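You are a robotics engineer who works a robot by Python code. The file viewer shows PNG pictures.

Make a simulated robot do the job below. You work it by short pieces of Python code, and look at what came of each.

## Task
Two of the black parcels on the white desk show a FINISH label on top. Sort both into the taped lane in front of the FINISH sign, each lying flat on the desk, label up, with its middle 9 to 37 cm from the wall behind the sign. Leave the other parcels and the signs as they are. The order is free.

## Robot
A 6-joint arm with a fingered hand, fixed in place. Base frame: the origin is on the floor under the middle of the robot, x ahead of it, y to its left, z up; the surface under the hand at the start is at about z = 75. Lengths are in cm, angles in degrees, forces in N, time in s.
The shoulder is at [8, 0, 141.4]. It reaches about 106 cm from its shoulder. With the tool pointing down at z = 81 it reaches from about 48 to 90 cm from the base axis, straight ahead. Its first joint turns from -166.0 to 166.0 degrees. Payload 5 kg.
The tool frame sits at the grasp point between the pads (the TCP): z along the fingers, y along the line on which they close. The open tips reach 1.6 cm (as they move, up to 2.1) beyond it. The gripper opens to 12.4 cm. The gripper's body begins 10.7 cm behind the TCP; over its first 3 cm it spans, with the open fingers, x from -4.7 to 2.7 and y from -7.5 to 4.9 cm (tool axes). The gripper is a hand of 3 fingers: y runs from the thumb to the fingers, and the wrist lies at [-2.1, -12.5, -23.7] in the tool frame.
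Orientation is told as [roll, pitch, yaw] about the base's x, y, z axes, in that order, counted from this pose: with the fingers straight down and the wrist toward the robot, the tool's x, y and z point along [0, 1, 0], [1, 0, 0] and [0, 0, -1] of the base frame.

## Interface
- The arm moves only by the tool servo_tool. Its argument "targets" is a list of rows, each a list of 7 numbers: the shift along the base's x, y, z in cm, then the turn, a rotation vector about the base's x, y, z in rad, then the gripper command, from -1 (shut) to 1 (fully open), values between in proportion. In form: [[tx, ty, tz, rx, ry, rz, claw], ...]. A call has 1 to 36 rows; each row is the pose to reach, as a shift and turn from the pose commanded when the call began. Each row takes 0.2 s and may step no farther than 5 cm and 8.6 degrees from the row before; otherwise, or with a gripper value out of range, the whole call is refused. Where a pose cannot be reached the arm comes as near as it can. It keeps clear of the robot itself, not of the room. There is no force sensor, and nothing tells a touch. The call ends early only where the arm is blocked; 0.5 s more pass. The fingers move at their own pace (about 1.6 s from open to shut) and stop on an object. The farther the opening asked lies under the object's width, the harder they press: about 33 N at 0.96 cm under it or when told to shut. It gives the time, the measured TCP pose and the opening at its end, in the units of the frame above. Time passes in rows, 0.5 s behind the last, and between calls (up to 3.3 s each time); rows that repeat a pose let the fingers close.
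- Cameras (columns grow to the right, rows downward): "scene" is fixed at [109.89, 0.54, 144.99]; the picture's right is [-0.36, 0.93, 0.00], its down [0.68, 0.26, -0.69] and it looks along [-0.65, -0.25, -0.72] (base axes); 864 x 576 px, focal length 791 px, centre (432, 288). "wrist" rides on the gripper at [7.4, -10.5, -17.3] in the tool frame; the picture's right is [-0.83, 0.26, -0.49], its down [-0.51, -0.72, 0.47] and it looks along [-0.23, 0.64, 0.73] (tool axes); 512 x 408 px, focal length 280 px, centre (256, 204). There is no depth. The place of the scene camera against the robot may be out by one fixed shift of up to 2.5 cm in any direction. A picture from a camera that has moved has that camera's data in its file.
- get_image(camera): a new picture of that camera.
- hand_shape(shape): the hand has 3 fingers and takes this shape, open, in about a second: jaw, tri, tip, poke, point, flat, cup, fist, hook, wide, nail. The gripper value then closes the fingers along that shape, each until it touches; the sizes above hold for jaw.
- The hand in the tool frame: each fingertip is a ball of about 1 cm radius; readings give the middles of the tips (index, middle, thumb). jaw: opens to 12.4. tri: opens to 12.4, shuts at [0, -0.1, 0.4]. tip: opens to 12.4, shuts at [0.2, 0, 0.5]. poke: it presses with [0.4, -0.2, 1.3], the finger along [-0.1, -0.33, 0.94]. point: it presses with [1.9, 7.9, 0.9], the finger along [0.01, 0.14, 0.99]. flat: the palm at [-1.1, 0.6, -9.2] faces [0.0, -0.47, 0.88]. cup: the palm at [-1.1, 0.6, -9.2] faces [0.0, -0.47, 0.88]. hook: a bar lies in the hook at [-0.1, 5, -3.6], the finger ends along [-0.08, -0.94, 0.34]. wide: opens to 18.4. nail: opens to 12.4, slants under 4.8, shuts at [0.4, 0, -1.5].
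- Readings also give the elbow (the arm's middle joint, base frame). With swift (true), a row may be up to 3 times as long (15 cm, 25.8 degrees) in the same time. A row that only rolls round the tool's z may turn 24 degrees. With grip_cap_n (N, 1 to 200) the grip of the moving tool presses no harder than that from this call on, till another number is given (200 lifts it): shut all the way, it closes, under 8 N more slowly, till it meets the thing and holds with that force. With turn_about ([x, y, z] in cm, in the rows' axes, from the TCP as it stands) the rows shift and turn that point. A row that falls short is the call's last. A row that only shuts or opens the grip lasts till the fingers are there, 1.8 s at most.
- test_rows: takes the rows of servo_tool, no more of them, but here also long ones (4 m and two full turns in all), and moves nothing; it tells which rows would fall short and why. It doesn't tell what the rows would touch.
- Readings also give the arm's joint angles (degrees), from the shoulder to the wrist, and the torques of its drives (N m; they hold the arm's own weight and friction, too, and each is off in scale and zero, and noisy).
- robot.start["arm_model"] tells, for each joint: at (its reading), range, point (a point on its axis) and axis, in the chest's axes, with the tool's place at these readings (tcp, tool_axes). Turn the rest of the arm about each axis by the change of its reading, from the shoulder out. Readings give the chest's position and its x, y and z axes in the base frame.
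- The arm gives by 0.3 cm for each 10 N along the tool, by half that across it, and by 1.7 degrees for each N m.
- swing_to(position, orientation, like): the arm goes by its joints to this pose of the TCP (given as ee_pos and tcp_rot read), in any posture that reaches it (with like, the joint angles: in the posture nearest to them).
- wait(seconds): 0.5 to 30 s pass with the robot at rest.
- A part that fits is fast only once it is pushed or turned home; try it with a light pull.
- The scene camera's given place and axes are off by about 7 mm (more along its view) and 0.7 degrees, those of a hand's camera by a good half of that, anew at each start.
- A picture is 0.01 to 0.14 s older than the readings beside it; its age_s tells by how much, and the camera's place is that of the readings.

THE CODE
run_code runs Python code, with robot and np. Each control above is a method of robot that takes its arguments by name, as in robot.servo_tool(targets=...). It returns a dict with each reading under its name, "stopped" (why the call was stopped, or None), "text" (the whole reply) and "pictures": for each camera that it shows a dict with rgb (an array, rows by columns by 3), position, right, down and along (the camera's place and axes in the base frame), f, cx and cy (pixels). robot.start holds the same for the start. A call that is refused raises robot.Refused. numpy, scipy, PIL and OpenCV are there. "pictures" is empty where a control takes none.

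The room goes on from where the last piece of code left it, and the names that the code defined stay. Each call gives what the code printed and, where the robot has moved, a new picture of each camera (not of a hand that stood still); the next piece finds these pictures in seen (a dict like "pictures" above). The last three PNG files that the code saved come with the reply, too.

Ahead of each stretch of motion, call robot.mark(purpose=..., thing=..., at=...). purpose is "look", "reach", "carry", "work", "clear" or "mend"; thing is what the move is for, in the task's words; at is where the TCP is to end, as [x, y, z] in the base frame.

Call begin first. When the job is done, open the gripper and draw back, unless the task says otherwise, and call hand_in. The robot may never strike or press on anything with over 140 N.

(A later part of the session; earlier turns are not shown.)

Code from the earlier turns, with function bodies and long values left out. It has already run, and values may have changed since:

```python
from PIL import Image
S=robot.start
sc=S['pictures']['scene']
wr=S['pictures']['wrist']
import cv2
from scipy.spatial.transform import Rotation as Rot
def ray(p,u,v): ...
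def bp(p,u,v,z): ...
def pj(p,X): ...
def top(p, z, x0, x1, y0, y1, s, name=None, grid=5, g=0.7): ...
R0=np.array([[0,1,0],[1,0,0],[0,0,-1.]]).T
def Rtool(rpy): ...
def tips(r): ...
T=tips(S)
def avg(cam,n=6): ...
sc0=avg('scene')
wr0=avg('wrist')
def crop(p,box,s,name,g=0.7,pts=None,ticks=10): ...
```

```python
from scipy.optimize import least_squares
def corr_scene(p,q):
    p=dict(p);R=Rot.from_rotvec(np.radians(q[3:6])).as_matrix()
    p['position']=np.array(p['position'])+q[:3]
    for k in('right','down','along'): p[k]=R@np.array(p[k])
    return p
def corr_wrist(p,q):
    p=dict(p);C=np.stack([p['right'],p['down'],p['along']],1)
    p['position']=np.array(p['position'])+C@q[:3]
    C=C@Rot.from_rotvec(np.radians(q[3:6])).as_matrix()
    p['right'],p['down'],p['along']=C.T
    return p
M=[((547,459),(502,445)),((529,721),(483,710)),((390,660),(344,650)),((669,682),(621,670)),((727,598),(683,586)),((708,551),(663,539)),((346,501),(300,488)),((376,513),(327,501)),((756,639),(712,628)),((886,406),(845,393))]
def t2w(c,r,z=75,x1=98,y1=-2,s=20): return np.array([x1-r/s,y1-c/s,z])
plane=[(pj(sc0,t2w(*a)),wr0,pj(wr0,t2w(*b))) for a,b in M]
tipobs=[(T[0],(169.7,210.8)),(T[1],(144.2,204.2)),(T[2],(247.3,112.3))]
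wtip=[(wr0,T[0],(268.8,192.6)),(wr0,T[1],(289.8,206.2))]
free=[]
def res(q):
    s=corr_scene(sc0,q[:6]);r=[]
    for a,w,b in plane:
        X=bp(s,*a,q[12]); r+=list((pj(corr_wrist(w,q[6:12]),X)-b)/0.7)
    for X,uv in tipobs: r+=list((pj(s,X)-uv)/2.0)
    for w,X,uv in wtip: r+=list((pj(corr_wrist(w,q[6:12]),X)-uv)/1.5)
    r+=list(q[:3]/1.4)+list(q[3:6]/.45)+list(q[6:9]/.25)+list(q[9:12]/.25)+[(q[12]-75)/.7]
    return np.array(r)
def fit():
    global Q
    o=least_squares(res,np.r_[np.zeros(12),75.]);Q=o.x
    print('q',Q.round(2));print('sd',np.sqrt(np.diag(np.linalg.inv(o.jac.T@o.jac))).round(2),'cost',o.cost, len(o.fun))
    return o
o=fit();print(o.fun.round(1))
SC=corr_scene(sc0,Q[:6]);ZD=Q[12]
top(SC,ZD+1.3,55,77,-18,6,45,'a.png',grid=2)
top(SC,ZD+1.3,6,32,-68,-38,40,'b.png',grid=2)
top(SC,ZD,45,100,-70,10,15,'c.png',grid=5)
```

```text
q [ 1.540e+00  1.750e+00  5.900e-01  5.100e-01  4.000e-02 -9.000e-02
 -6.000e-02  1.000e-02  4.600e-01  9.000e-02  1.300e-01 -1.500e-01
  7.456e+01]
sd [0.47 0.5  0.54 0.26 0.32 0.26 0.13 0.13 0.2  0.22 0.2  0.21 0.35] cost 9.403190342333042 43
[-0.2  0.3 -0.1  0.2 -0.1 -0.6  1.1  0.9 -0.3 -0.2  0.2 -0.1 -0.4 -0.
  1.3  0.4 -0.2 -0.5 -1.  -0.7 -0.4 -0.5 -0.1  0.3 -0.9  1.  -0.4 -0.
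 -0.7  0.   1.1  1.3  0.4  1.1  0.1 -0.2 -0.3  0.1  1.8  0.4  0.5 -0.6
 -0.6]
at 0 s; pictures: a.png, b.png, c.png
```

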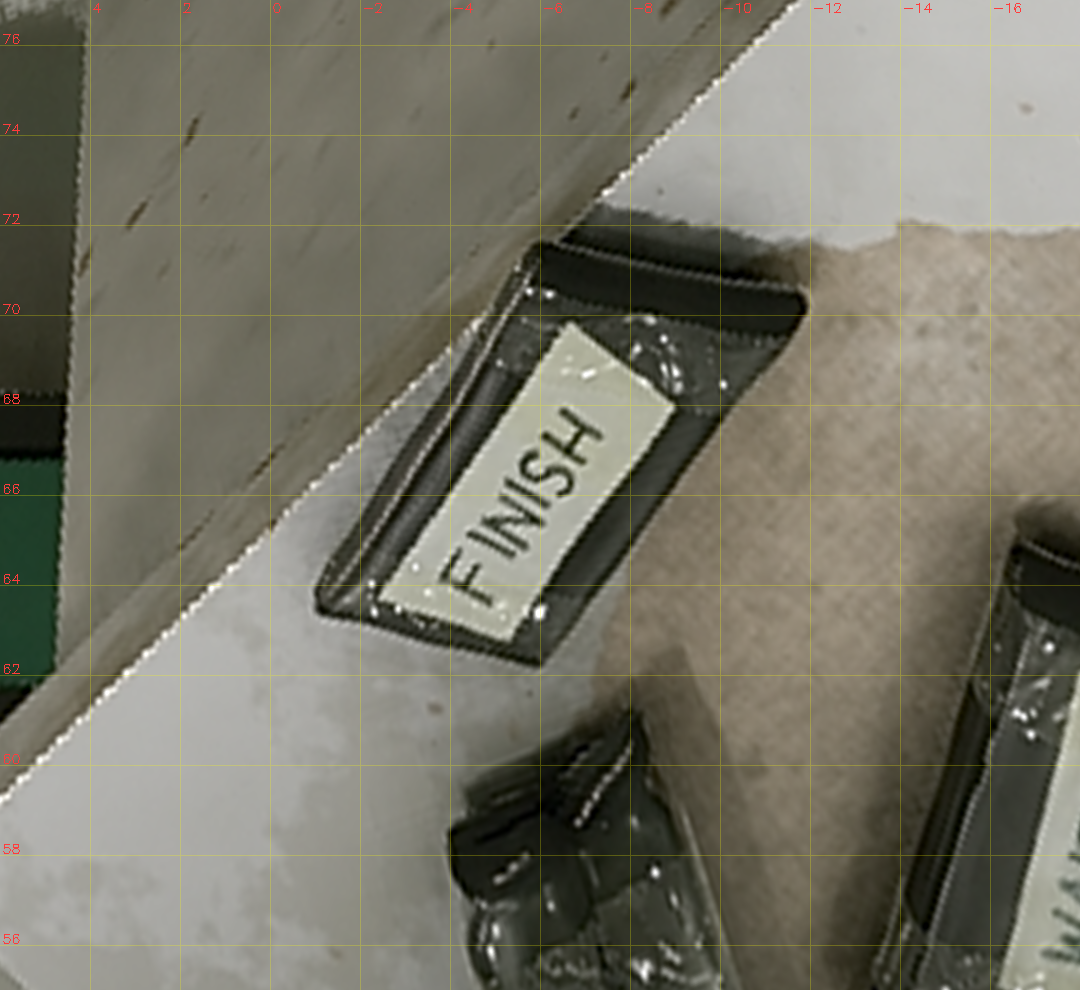

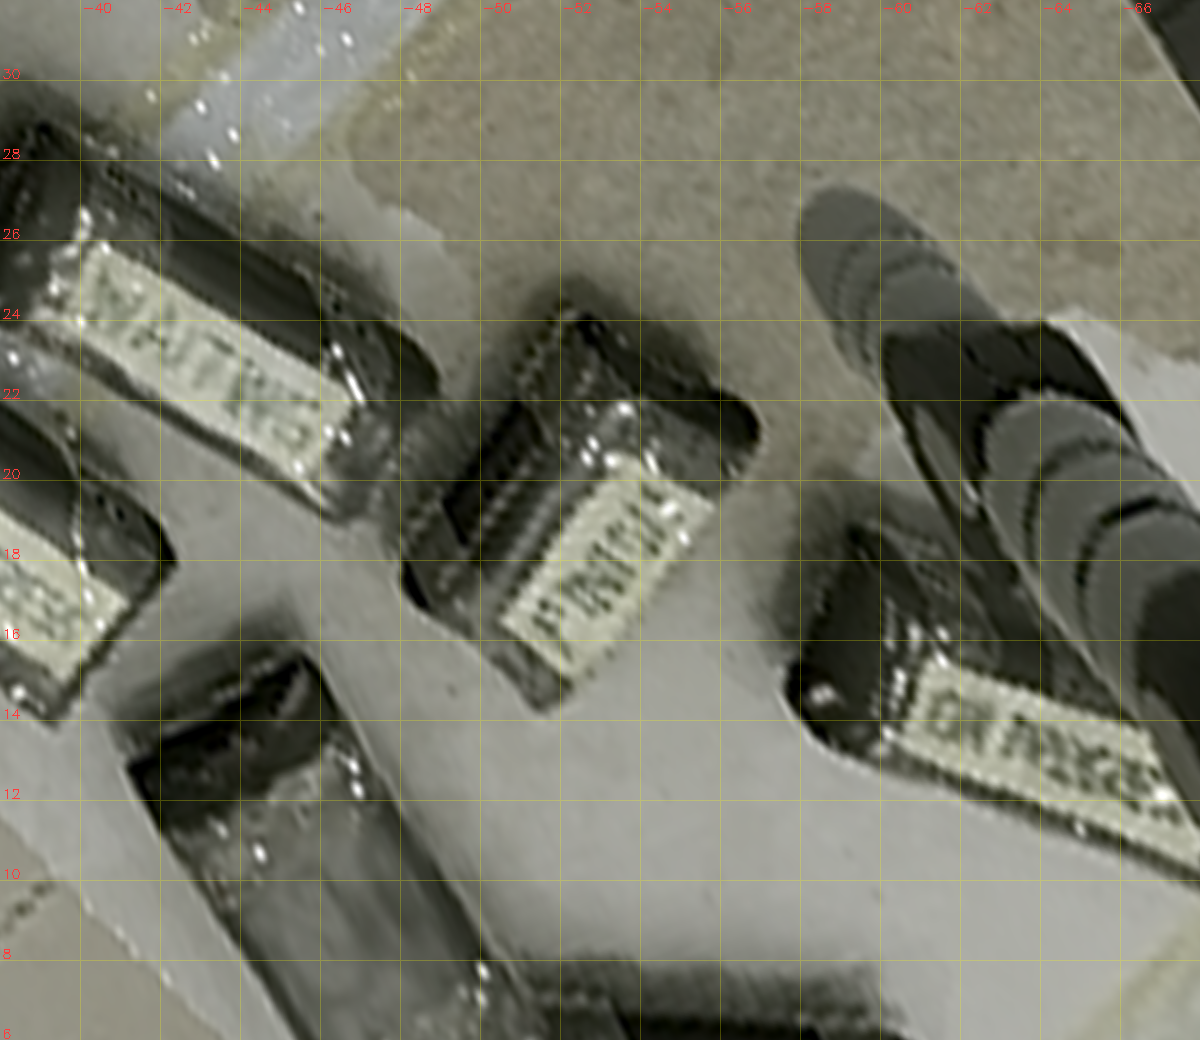

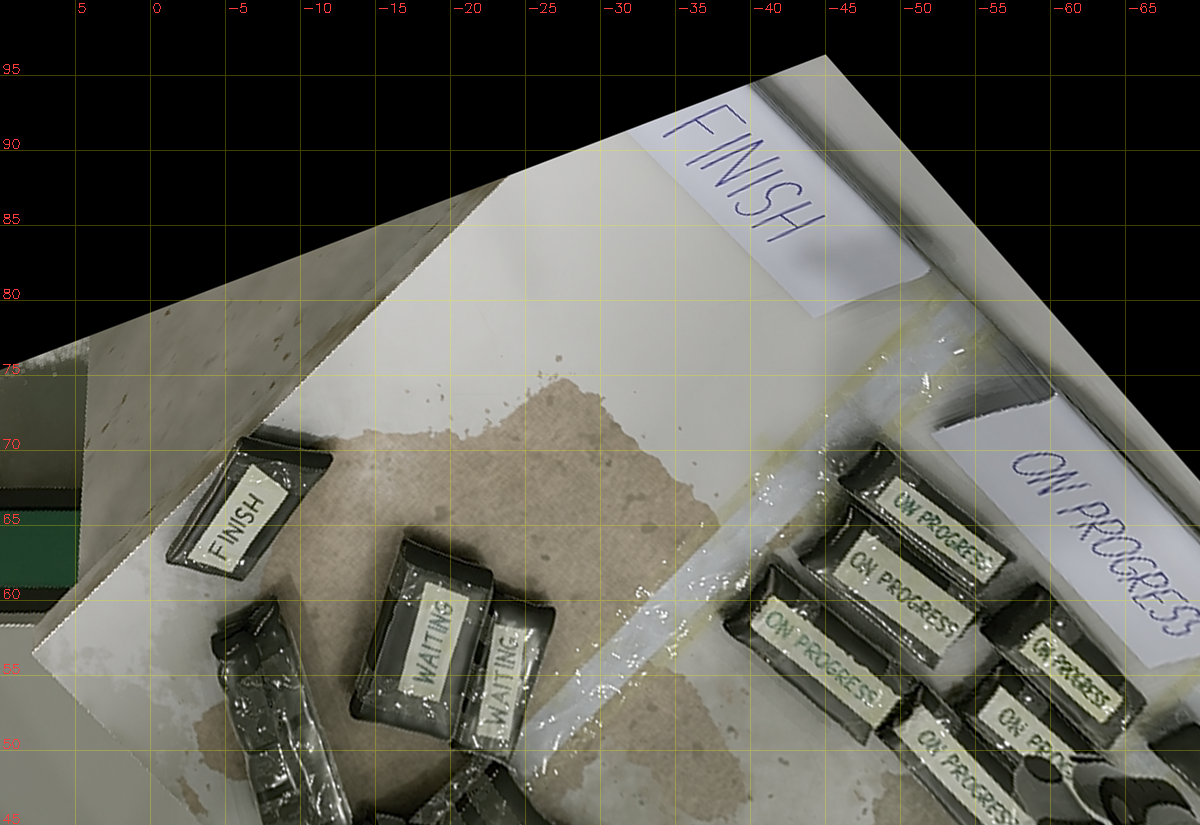

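```python
from scipy.spatial.transform import Slerp
from scipy.interpolate import PchipInterpolator
cmd={'p':np.array(S['ee_pos'],float),'rpy':np.array([0,0,0.]),'w':12.4}
def claw(w): return float(np.clip(w/6.2-1,-1,1))
def Rr(rpy): return Rot.from_euler('xyz',rpy,degrees=True)
def row(p,rpy,w,c=None):
    c=c or cmd
    return [*map(float,np.array(p)-c['p']),*map(float,(Rr(rpy)*Rr(c['rpy']).inv()).as_rotvec()),claw(w)]
def path(wps,vmax=4.0,amax=7.5,nmin=3,ramp=2.5):
    # wps: list of (p, rpy, width); smooth curve, eased at both ends
    K=np.array([np.r_[cmd['p'],cmd['rpy'],cmd['w']]]+[np.r_[p,r,w] for p,r,w in wps],float)
    seg=np.maximum(np.linalg.norm(np.diff(K[:,:3],axis=0),axis=1)/vmax,np.linalg.norm(np.diff(K[:,3:6],axis=0),axis=1)/amax)+1e-3
    t=np.r_[0,np.cumsum(seg)]
    f=PchipInterpolator(t,K,axis=0)
    tt=np.linspace(0,t[-1],800);D=f(tt)
    ds=np.maximum(np.linalg.norm(np.diff(D[:,:3],axis=0),axis=1)/vmax,np.linalg.norm(np.diff(D[:,3:6],axis=0),axis=1)/amax)+1e-6
    s=np.r_[0,np.cumsum(ds)];L=s[-1]
    n=nmin
    while True:
        k=np.arange(n)+.5; v=np.minimum(1,np.minimum(k,n-k)/ramp+.1)
        if v.sum()>=L: break
        n+=1
    u=np.cumsum(v)/v.sum()*L
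    return f(np.interp(u,s,tt))
def rows_of(P): return [row(k[:3],k[3:6],k[6]) for k in P]
def show(r):
    print({k:r[k] for k in('t','stopped','ee_pos','tcp_rot','grip_width','fingertips','joint angles','joint torques') if k in r})
def run(P,**kw):
    global last
    r=robot.servo_tool(targets=rows_of(P),**kw); last=r
    k=P[-1];cmd.update(p=np.array(k[:3]),rpy=np.array(k[3:6]),w=k[6]);show(r)
    if r['stopped']: print(r['text'])
    return r
AM=S['arm_model'];J=[0,1,3,4,5,6]
def fk(q):
    R=np.eye(3);t=np.zeros(3)
    for j,a in zip(J,q):
        Rj=Rot.from_rotvec(np.array(AM['axis'][j])*np.radians(a-AM['at'][j])).as_matrix();p=np.array(AM['point'][j])
        t=t+R@(p-Rj@p);R=R@Rj
    return R@np.array(AM['tcp'])+t+np.array(S['chest position']),R@np.array(AM['tool_axes']).T
def ik(p,rpy,q0):
    def e(q):
        a,R=fk(q);return np.r_[a-p,Rot.from_matrix(R@Rtool(rpy).T).as_rotvec()*30]
    o=least_squares(e,q0);return o.x,o.cost
def ikpath(K,q0):
    q=np.array(q0,float)
    for a,b in zip(K[:-1],K[1:]):
        a=np.array(a,float);b=np.array(b,float)
        for u in np.linspace(0,1,9)[1:]:
            k=a+(b-a)*u;q,c=ik(k[:3],[0,0,k[3]],q)
        print(b,q.round(0),round(c,3))
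    return q
q0=[AM['at'][j] for j in J]
qa=ikpath([[65,-36.5,102.5,0],[67,-6,86,57],[67,-6,77,57],[77,-31,77,45],[77,-31,77,0],[77,-31,77,-45],[20,-52,87,-35],[20,-52,77,-35],[20,-52,77,-127],[71,-24,77,-45],[71,-24,77,-135]],q0)
P=path([([66,-10,88],[0,0,57],8.5)])
print(len(P));print(robot.test_rows(targets=rows_of(P))['text'])
```

```text
[67. -6. 86. 57.] [ 18.  23.  80.  36. -92. -70.] 0.0
[67. -6. 77. 57.] [ 18.  23.  67.  36. -81. -78.] 0.0
[ 77. -31.  77.  45.] [ 33.  55.  12.  41. -59. -97.] 11.065
[ 77. -31.  77.   0.] [ 30.  42.  35.  25. -46. -43.] 0.0
[ 77. -31.  77. -45.] [ 22.  36.  46. -18. -48.  31.] 0.0
[ 20. -52.  87. -35.] [ 89.  10. 101.  29. -88. -49.] 0.0
[ 20. -52.  77. -35.] [ 89.   8.  88.  30. -75. -57.] 0.0
[  20.  -52.   77. -127.] [ 66.   5.  92. -32. -78.  62.] 0.0
[ 71. -24.  77. -45.] [ 18.  21.  70. -19. -59.  33.] 0.0
[  71.  -24.   77. -135.] [ 11.  55.  12. -30. -86. 131.] 3.918
10
every row is in reach
fingertips at the last pose, as now bent (base frame): [[69.0, -3.6, 87.7], [71.1, -4.9, 87.6], [61.9, -16.1, 87.9]]
at 0 s; pictures: scene, wrist
```

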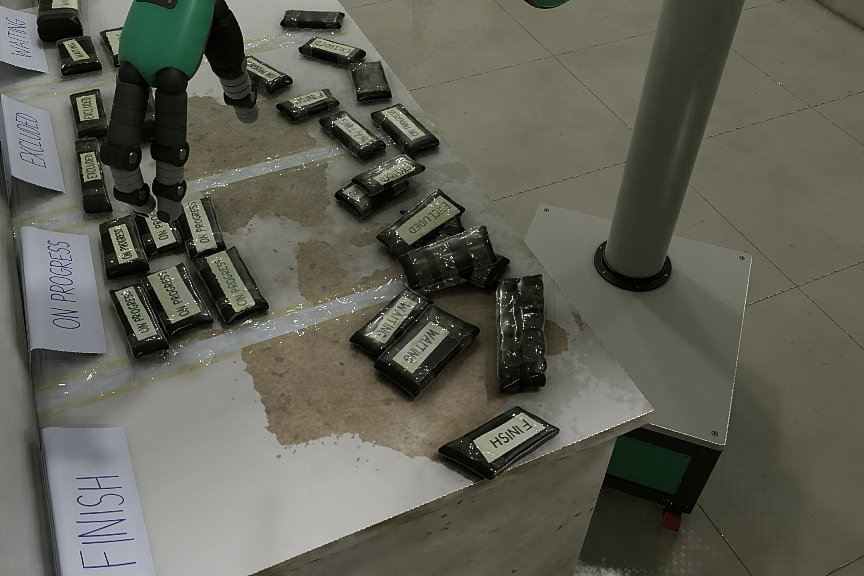

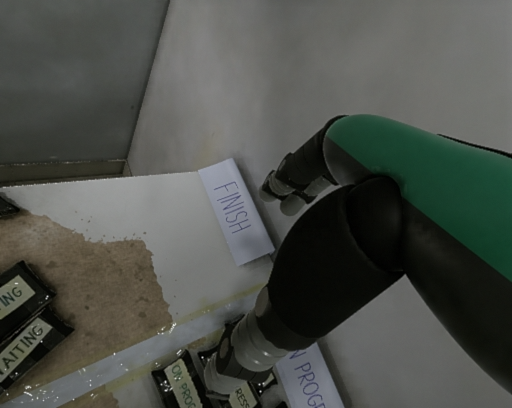

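```python
robot.mark(purpose="reach",thing="FINISH parcel at the desk's near corner",at=[66.9,-6.2,77.0])
P=path([([66.5,-14,93],[0,0,42],9.5),([66.9,-6.2,85.5],[0,0,57],8.5)])
print(len(P))
r1=run(P)
sc1=avg('scene');wr1=avg('wrist')
W=corr_wrist(wr1,Q[6:12])
top(W,ZD+1.3,55,77,-18,6,45,'a.png',grid=2)
crop(wr1,(0,0,512,408),3,'b.png',pts=pj(W,tips(r1)))
crop(sc1,(330,200,660,520),4,'c.png',pts=pj(SC,tips(r1)))
```

```text
11
{'t': 2.7, 'stopped': None, 'ee_pos': [66.61, -6.28, 85.48], 'tcp_rot': [0.0, 0.3, 56.9], 'grip_width': 8.33, 'fingertips': [[0.77, 4.9, 0.56], [-1.48, 4.99, 0.54], [-0.02, -5.1, 0.37]], 'joint angles': [18.2, 23.0, 0.0, 80.3, 35.3, -92.0, -70.2], 'joint torques': [-0.65, 23.48, 0.72, 11.44, 1.35, 0.41, 0.13]}
at 3 s; pictures: scene, wrist, a.png, b.png, c.png
```

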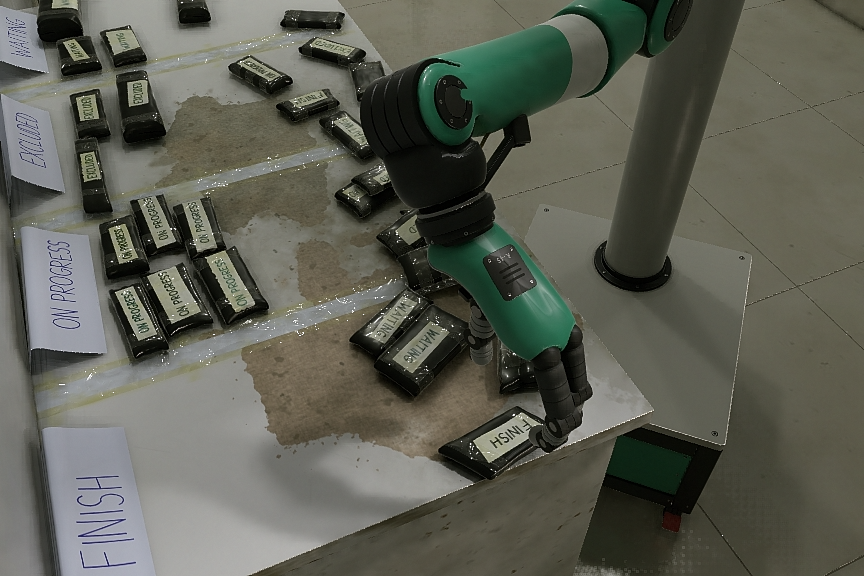

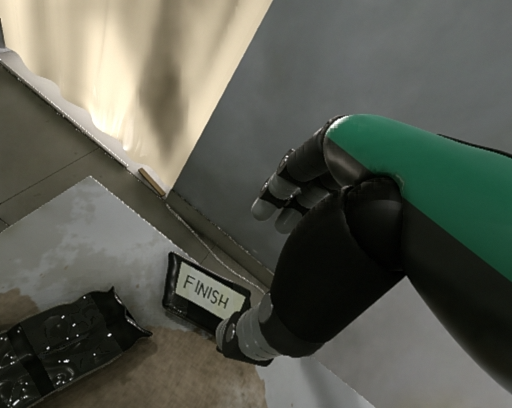

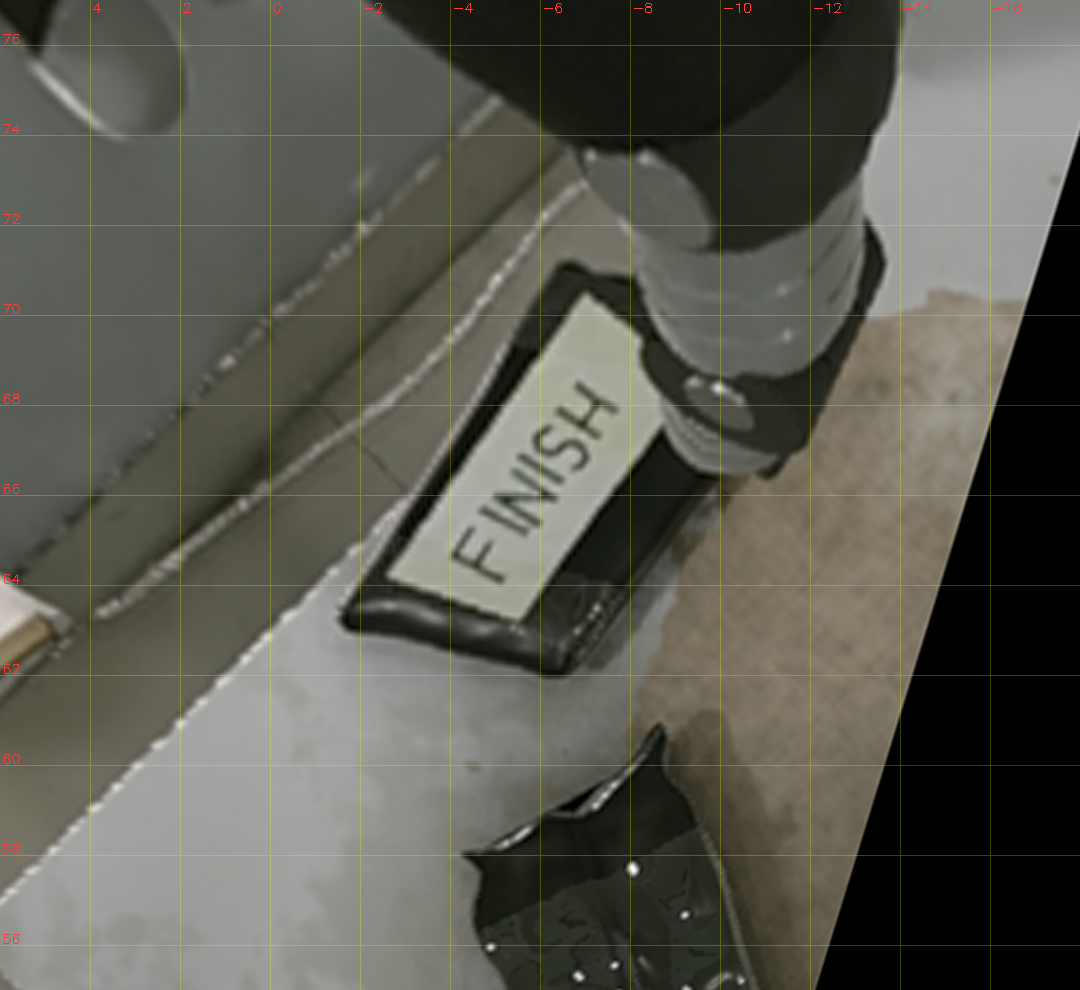

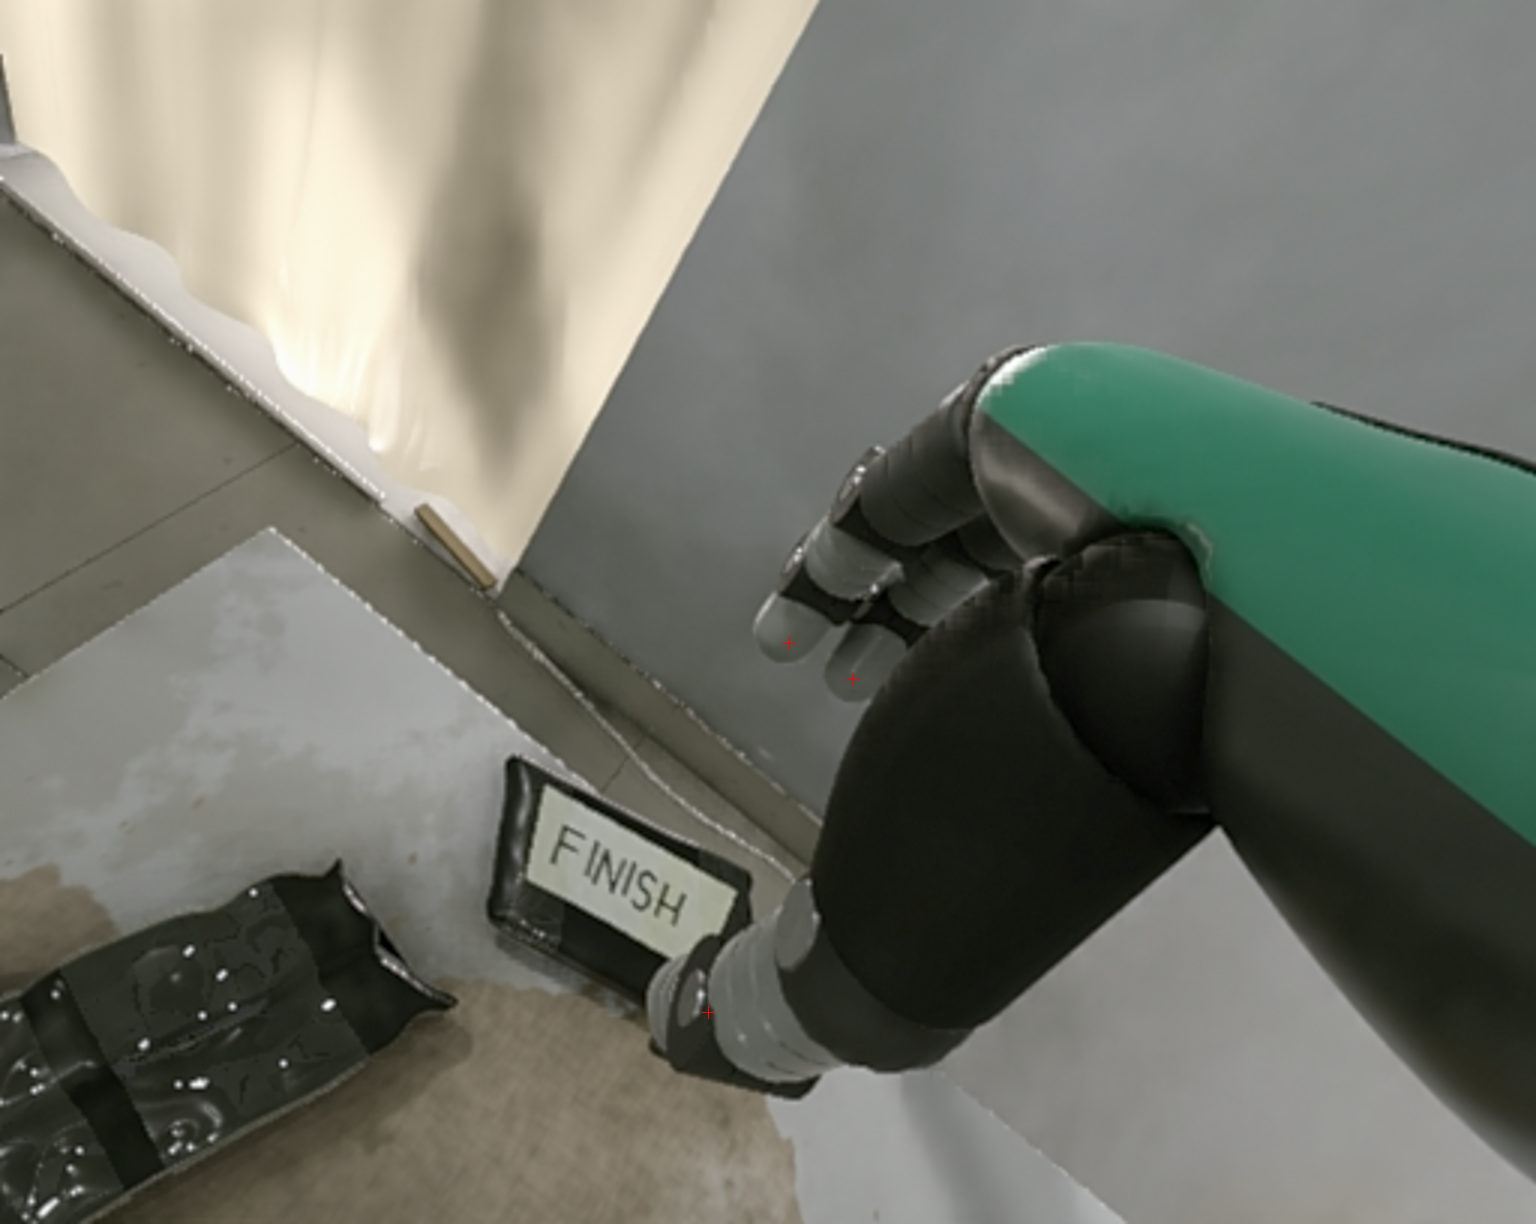

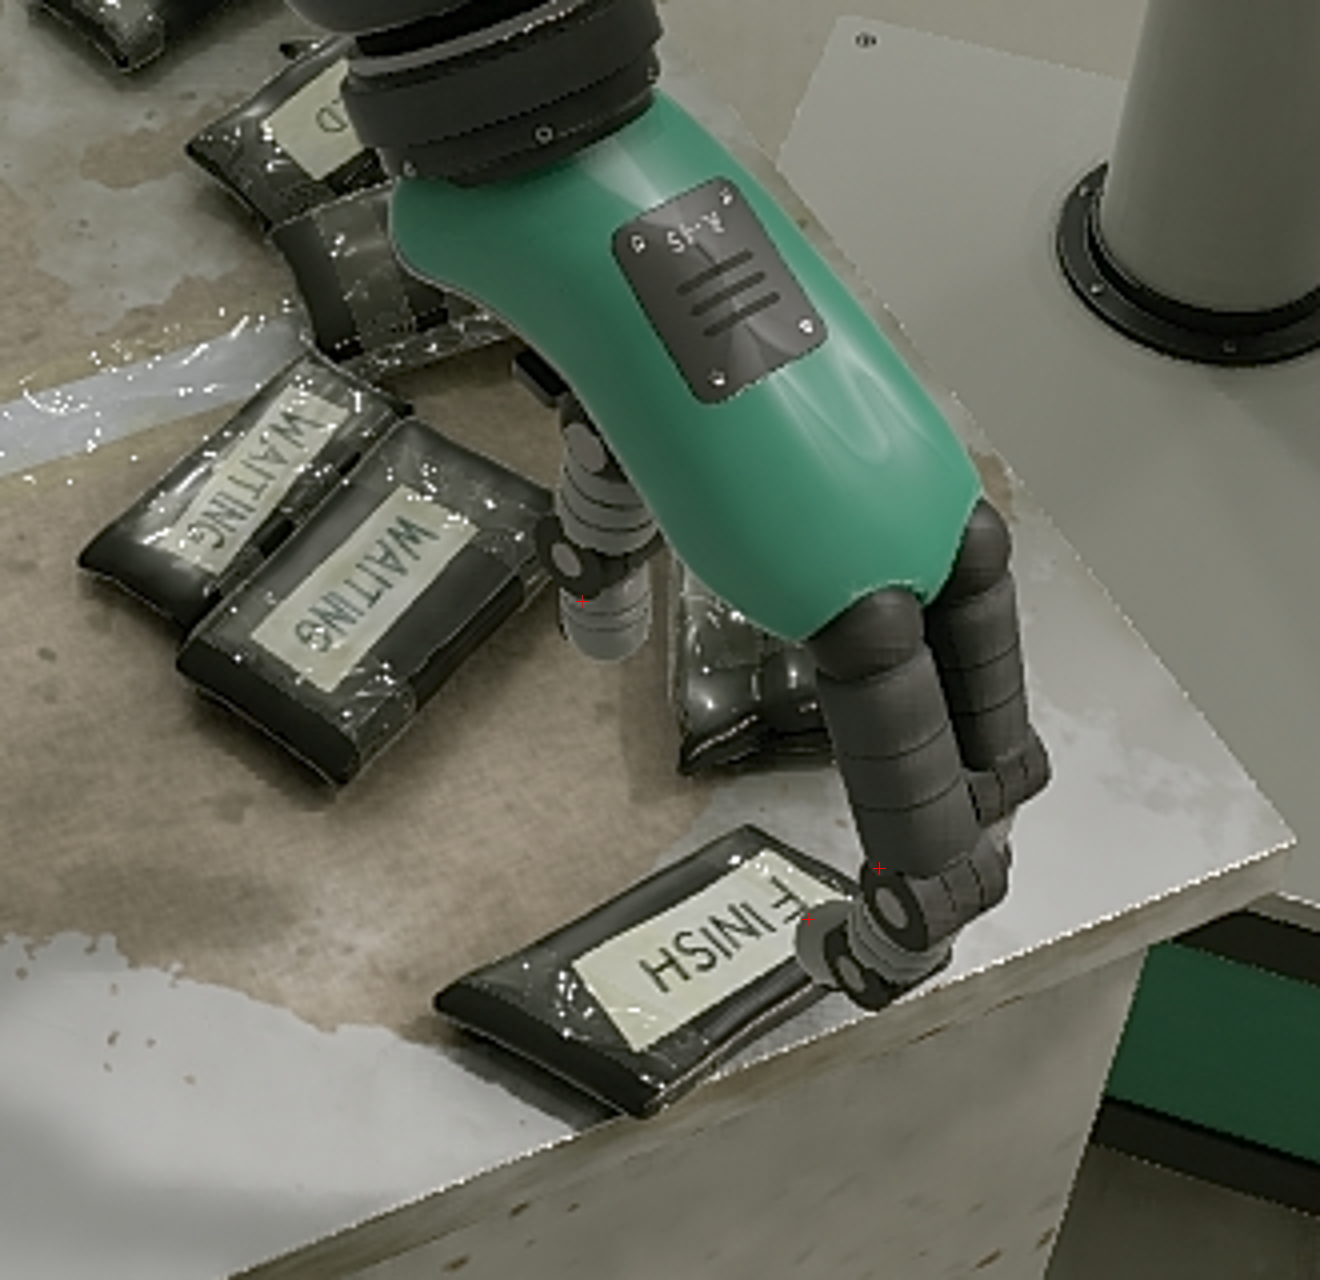

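```python
T1=tips(r1)
tipobs+= [(T1[2],(481.5,353.8)),(T1[1],(539.5,436.3))]
wtip+=[(wr1,T1[0],(262.0,209.5)),(wr1,T1[1],(285.5,223.0))]
sb=lambda u,v:np.array([320+u/4,170+v/4]); w3=lambda u,v:np.array([u/3,v/3])
plane+=[(np.array([654,410.3]),wr1,w3(272,529)),(sb(882,943),wr1,w3(412,858))]
o=fit();print(o.fun.round(1))
def tri(obs):
    A=np.zeros((3,3));b=np.zeros(3)
    for p,uv in obs:
        d=ray(p,*uv);d/=np.linalg.norm(d);Mx=np.eye(3)-np.outer(d,d);A+=Mx;b+=Mx@np.array(p['position'])
    X=np.linalg.solve(A,b)
    return X,[np.round(pj(p,X)-uv,1) for p,uv in obs]
SC=corr_scene(sc0,Q[:6]);ZD=Q[12];W=corr_wrist(wr1,Q[6:12])
for a,b in [((903,1033),(546,785)),((808,968),(527,879)),((676,1172),(737,893)),((955,1043),(513,759)),((788,946),(490,912)),((688,1232),(749,876))]:
    X,e=tri([(SC,sb(*a)),(W,w3(*b))]);print(X.round(2),e)
top(SC,ZD,48,78,-20,10,32,'a.png',grid=2,g=1)
top(W,ZD,48,78,-20,10,32,'b.png',grid=2,g=1)
```

```text
q [ 8.300e-01  1.090e+00 -3.400e-01  4.500e-01  2.000e-01 -7.000e-02
 -7.000e-02  2.000e-01  6.600e-01  7.000e-02  2.300e-01 -2.200e-01
  7.495e+01]
sd [0.29 0.35 0.32 0.21 0.29 0.18 0.1  0.11 0.13 0.21 0.17 0.15 0.16] cost 16.79804983665521 55
[-0.3  0.4  0.2  0.3  0.3 -0.6  1.2  1.  -0.4 -0.2  0.1 -0.1 -0.2  0.
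  1.5  0.5 -0.3 -0.5 -1.5 -0.7 -0.3 -0.2  0.3  0.1 -0.6 -0.  -0.4  0.7
 -0.3  0.8 -0.5  0.1 -0.5 -0.7 -0.5 -1.5 -0.8 -1.3  0.5  1.9 -0.8  1.
  0.6  0.8 -0.2  1.   0.4 -0.1 -0.3  0.8  2.6  0.3  0.9 -0.9 -0.1]
[64.   -3.05 76.7 ] [array([ 0.1, -0. ]), array([0.1, 0.1])]
[63.03 -5.87 76.8 ] [array([-0.1, -0. ]), array([-0. , -0.1])]
[69.98 -7.25 76.76] [array([-0.6, -0.1]), array([-0.2, -0.5])]
[63.28 -1.81 75.9 ] [array([-0.3, -0. ]), array([-0.1, -0.3])]
[62.06 -6.59 76.13] [array([ 0.3, -0. ]), array([0.2, 0.4])]
[71.02 -6.61 76.01] [array([-1. , -0.2]), array([-0.3, -0.9])]
at 3 s; pictures: a.png, b.png
```

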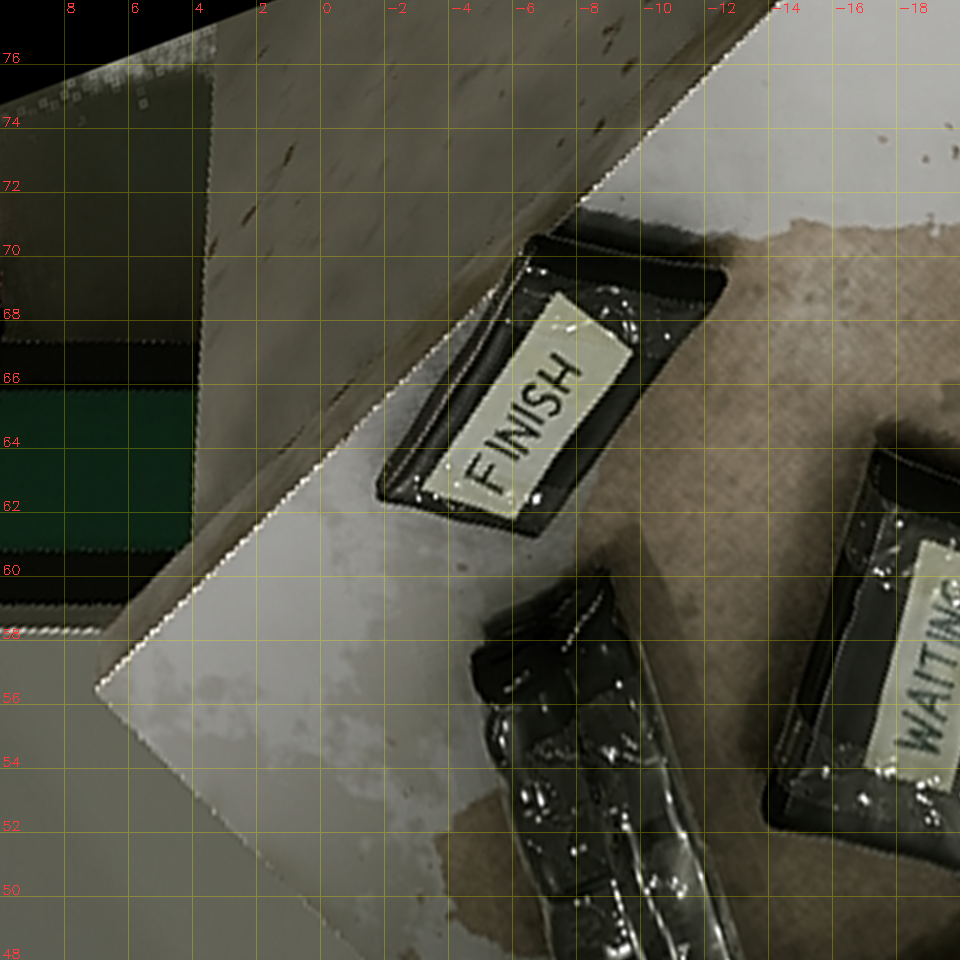

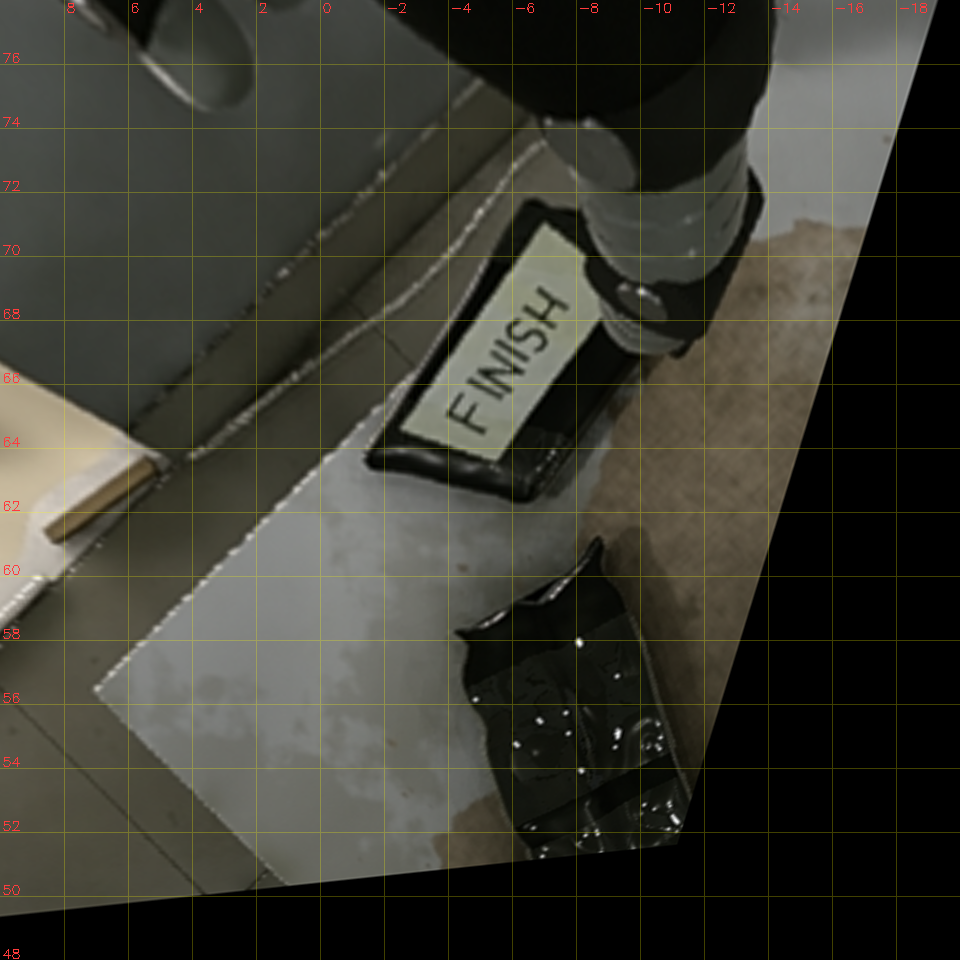

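```python
robot.mark(purpose="reach",thing="FINISH parcel at the desk's near corner",at=[66.6,-6.7,76.7])
P=path([([66.65,-6.7,76.7],[0,0,57],7.6)],vmax=3.0,ramp=2)
print(P.round(1))
r=run(P)
if not r['stopped'] and abs(r['ee_pos'][2]-76.7)<0.4:
    r2=run(np.array([np.r_[cmd['p'],cmd['rpy'],0.0]]),grip_cap_n=14)
    print(tips(r2).round(2))
sc2=avg('scene',3);wr2=avg('wrist',3)
crop(sc2,(400,330,620,520),5,'a.png')
crop(wr2,(130,130,380,400),4,'b.png')
```

```text
[[66.9 -6.3 84.6  0.   0.  57.   8.4]
 [66.8 -6.4 82.4  0.   0.  57.   8.2]
 [66.7 -6.5 79.8  0.   0.  57.   7.9]
 [66.7 -6.6 77.6  0.   0.  57.   7.7]
 [66.6 -6.7 76.7  0.   0.  57.   7.6]]
{'t': 4.2, 'stopped': None, 'ee_pos': [66.52, -6.65, 76.74], 'tcp_rot': [0.1, -0.1, 56.9], 'grip_width': 7.51, 'fingertips': [[0.78, 4.81, 0.57], [-1.54, 4.8, 0.58], [0.05, -4.95, 0.3]], 'joint angles': [19.0, 22.8, 0.0, 66.9, 36.3, -81.4, -78.8], 'joint torques': [-0.35, 23.27, 0.43, 10.96, 1.33, 0.1, 0.07]}
{'t': 7.5, 'stopped': None, 'ee_pos': [66.53, -6.66, 76.78], 'tcp_rot': [0.0, -0.1, 56.9], 'grip_width': 0.0, 'fingertips': [[0.78, 0.48, 0.55], [-1.53, 0.48, 0.49], [0.08, -1.02, 0.39]], 'joint angles': [19.0, 22.8, 0.0, 67.0, 36.3, -81.3, -78.8], 'joint torques': [-0.7, 23.81, 1.09, 10.86, 1.32, 0.16, 0.07]}
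[[66.14 -5.83 76.23]
 [68.07 -7.09 76.29]
 [65.91 -7.47 76.39]]
at 8 s; pictures: scene, wrist, a.png, b.png
```

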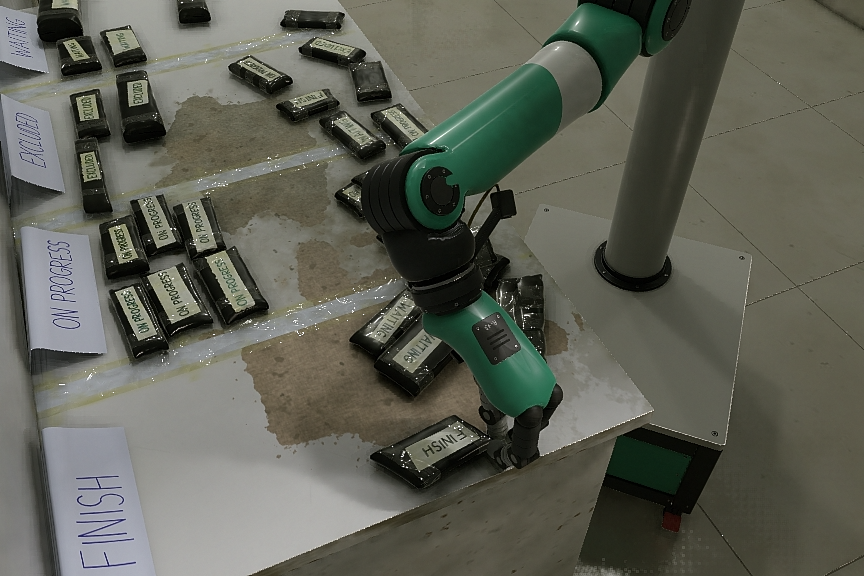

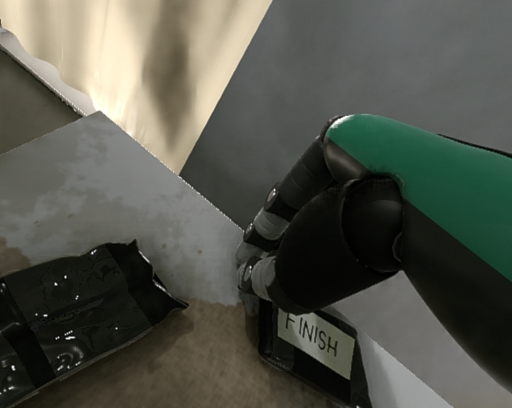

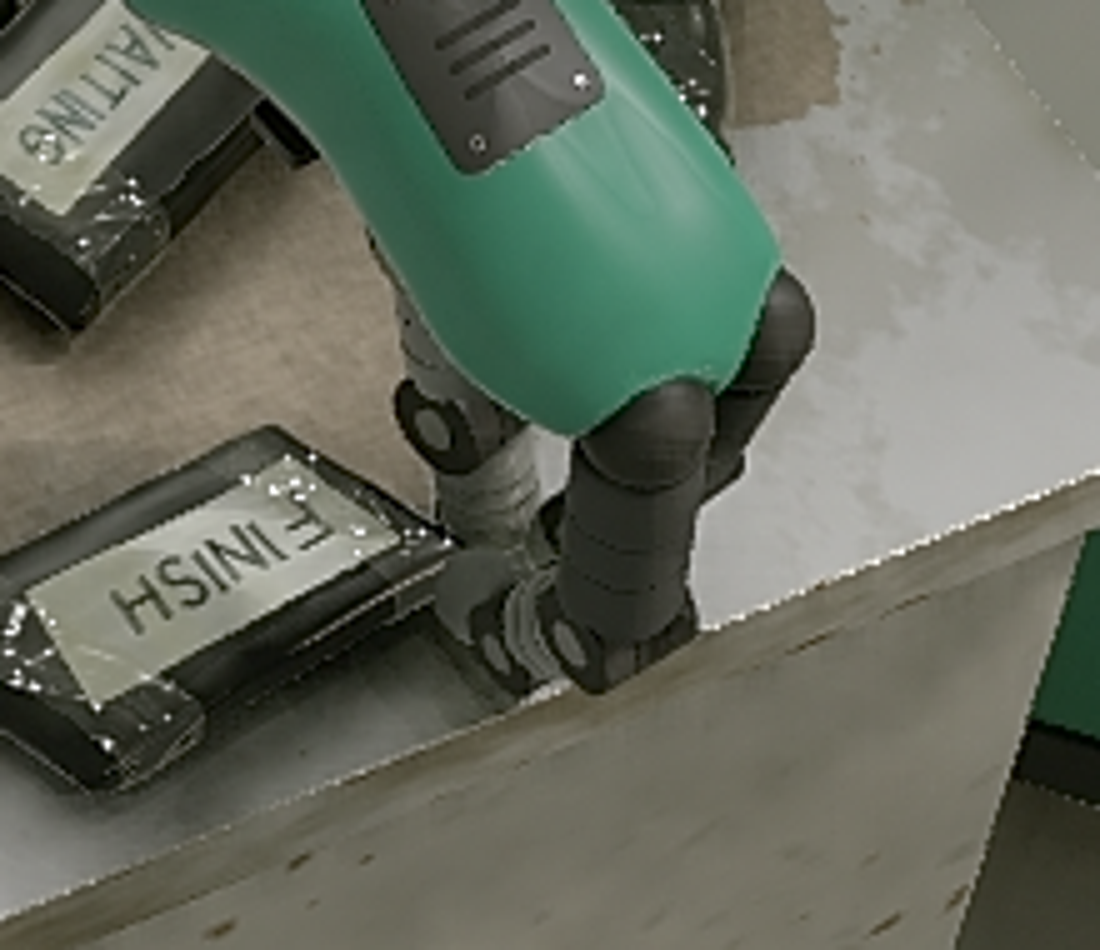

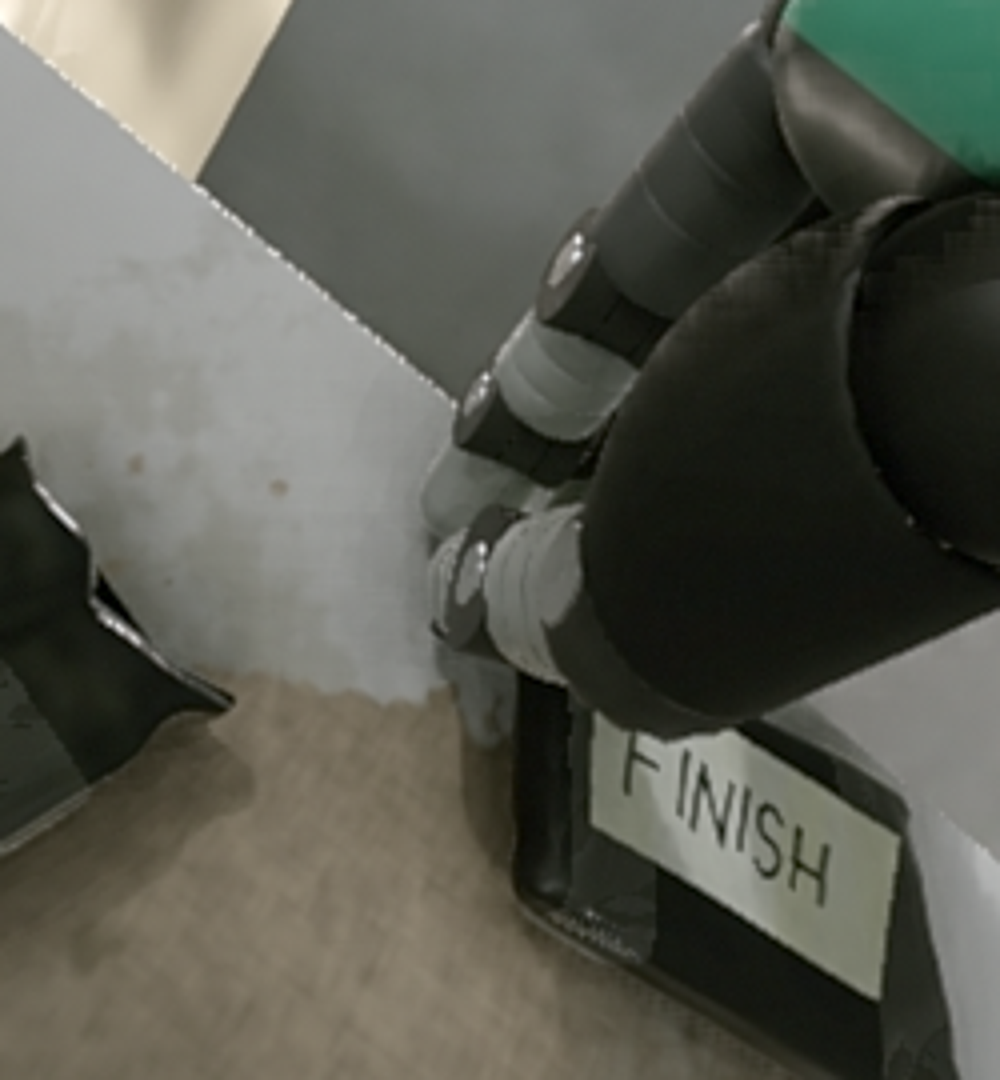

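```python
sc2=avg('scene',6);wr2=avg('wrist',6)
crop(sc2,(360,385,540,505),8,'a.png',g=0.6)
crop(wr2,(220,260,400,408),7,'b.png',g=0.6)
crop(sc0,(410,385,590,505),8,'c.png',g=0.6)
print(r2['text'])
```

```text
t: 7.5
ee_pos: [66.53, -6.66, 76.78]
tcp_rot: [0.0, -0.1, 56.9]
grip_width: 0.0
shape: jaw
fingertips: [[0.78, 0.48, 0.55], [-1.53, 0.48, 0.49], [0.08, -1.02, 0.39]]
joint angles: [19.0, 22.8, 0.0, 67.0, 36.3, -81.3, -78.8]
joint torques: [-0.7, 23.81, 1.09, 10.86, 1.32, 0.16, 0.07]
elbow: [26.78, -6.49, 104.46]
joints allow a turn about the tool's z of: [200.0, -50.0]
chest position: [-0.01, 0.04, 141.38]
chest axes: [[1.0, 0.0002, 0.0], [-0.0002, 1.0, 0.0], [0.0, 0.0, 1.0]]
at 8 s; pictures: a.png, b.png, c.png
```

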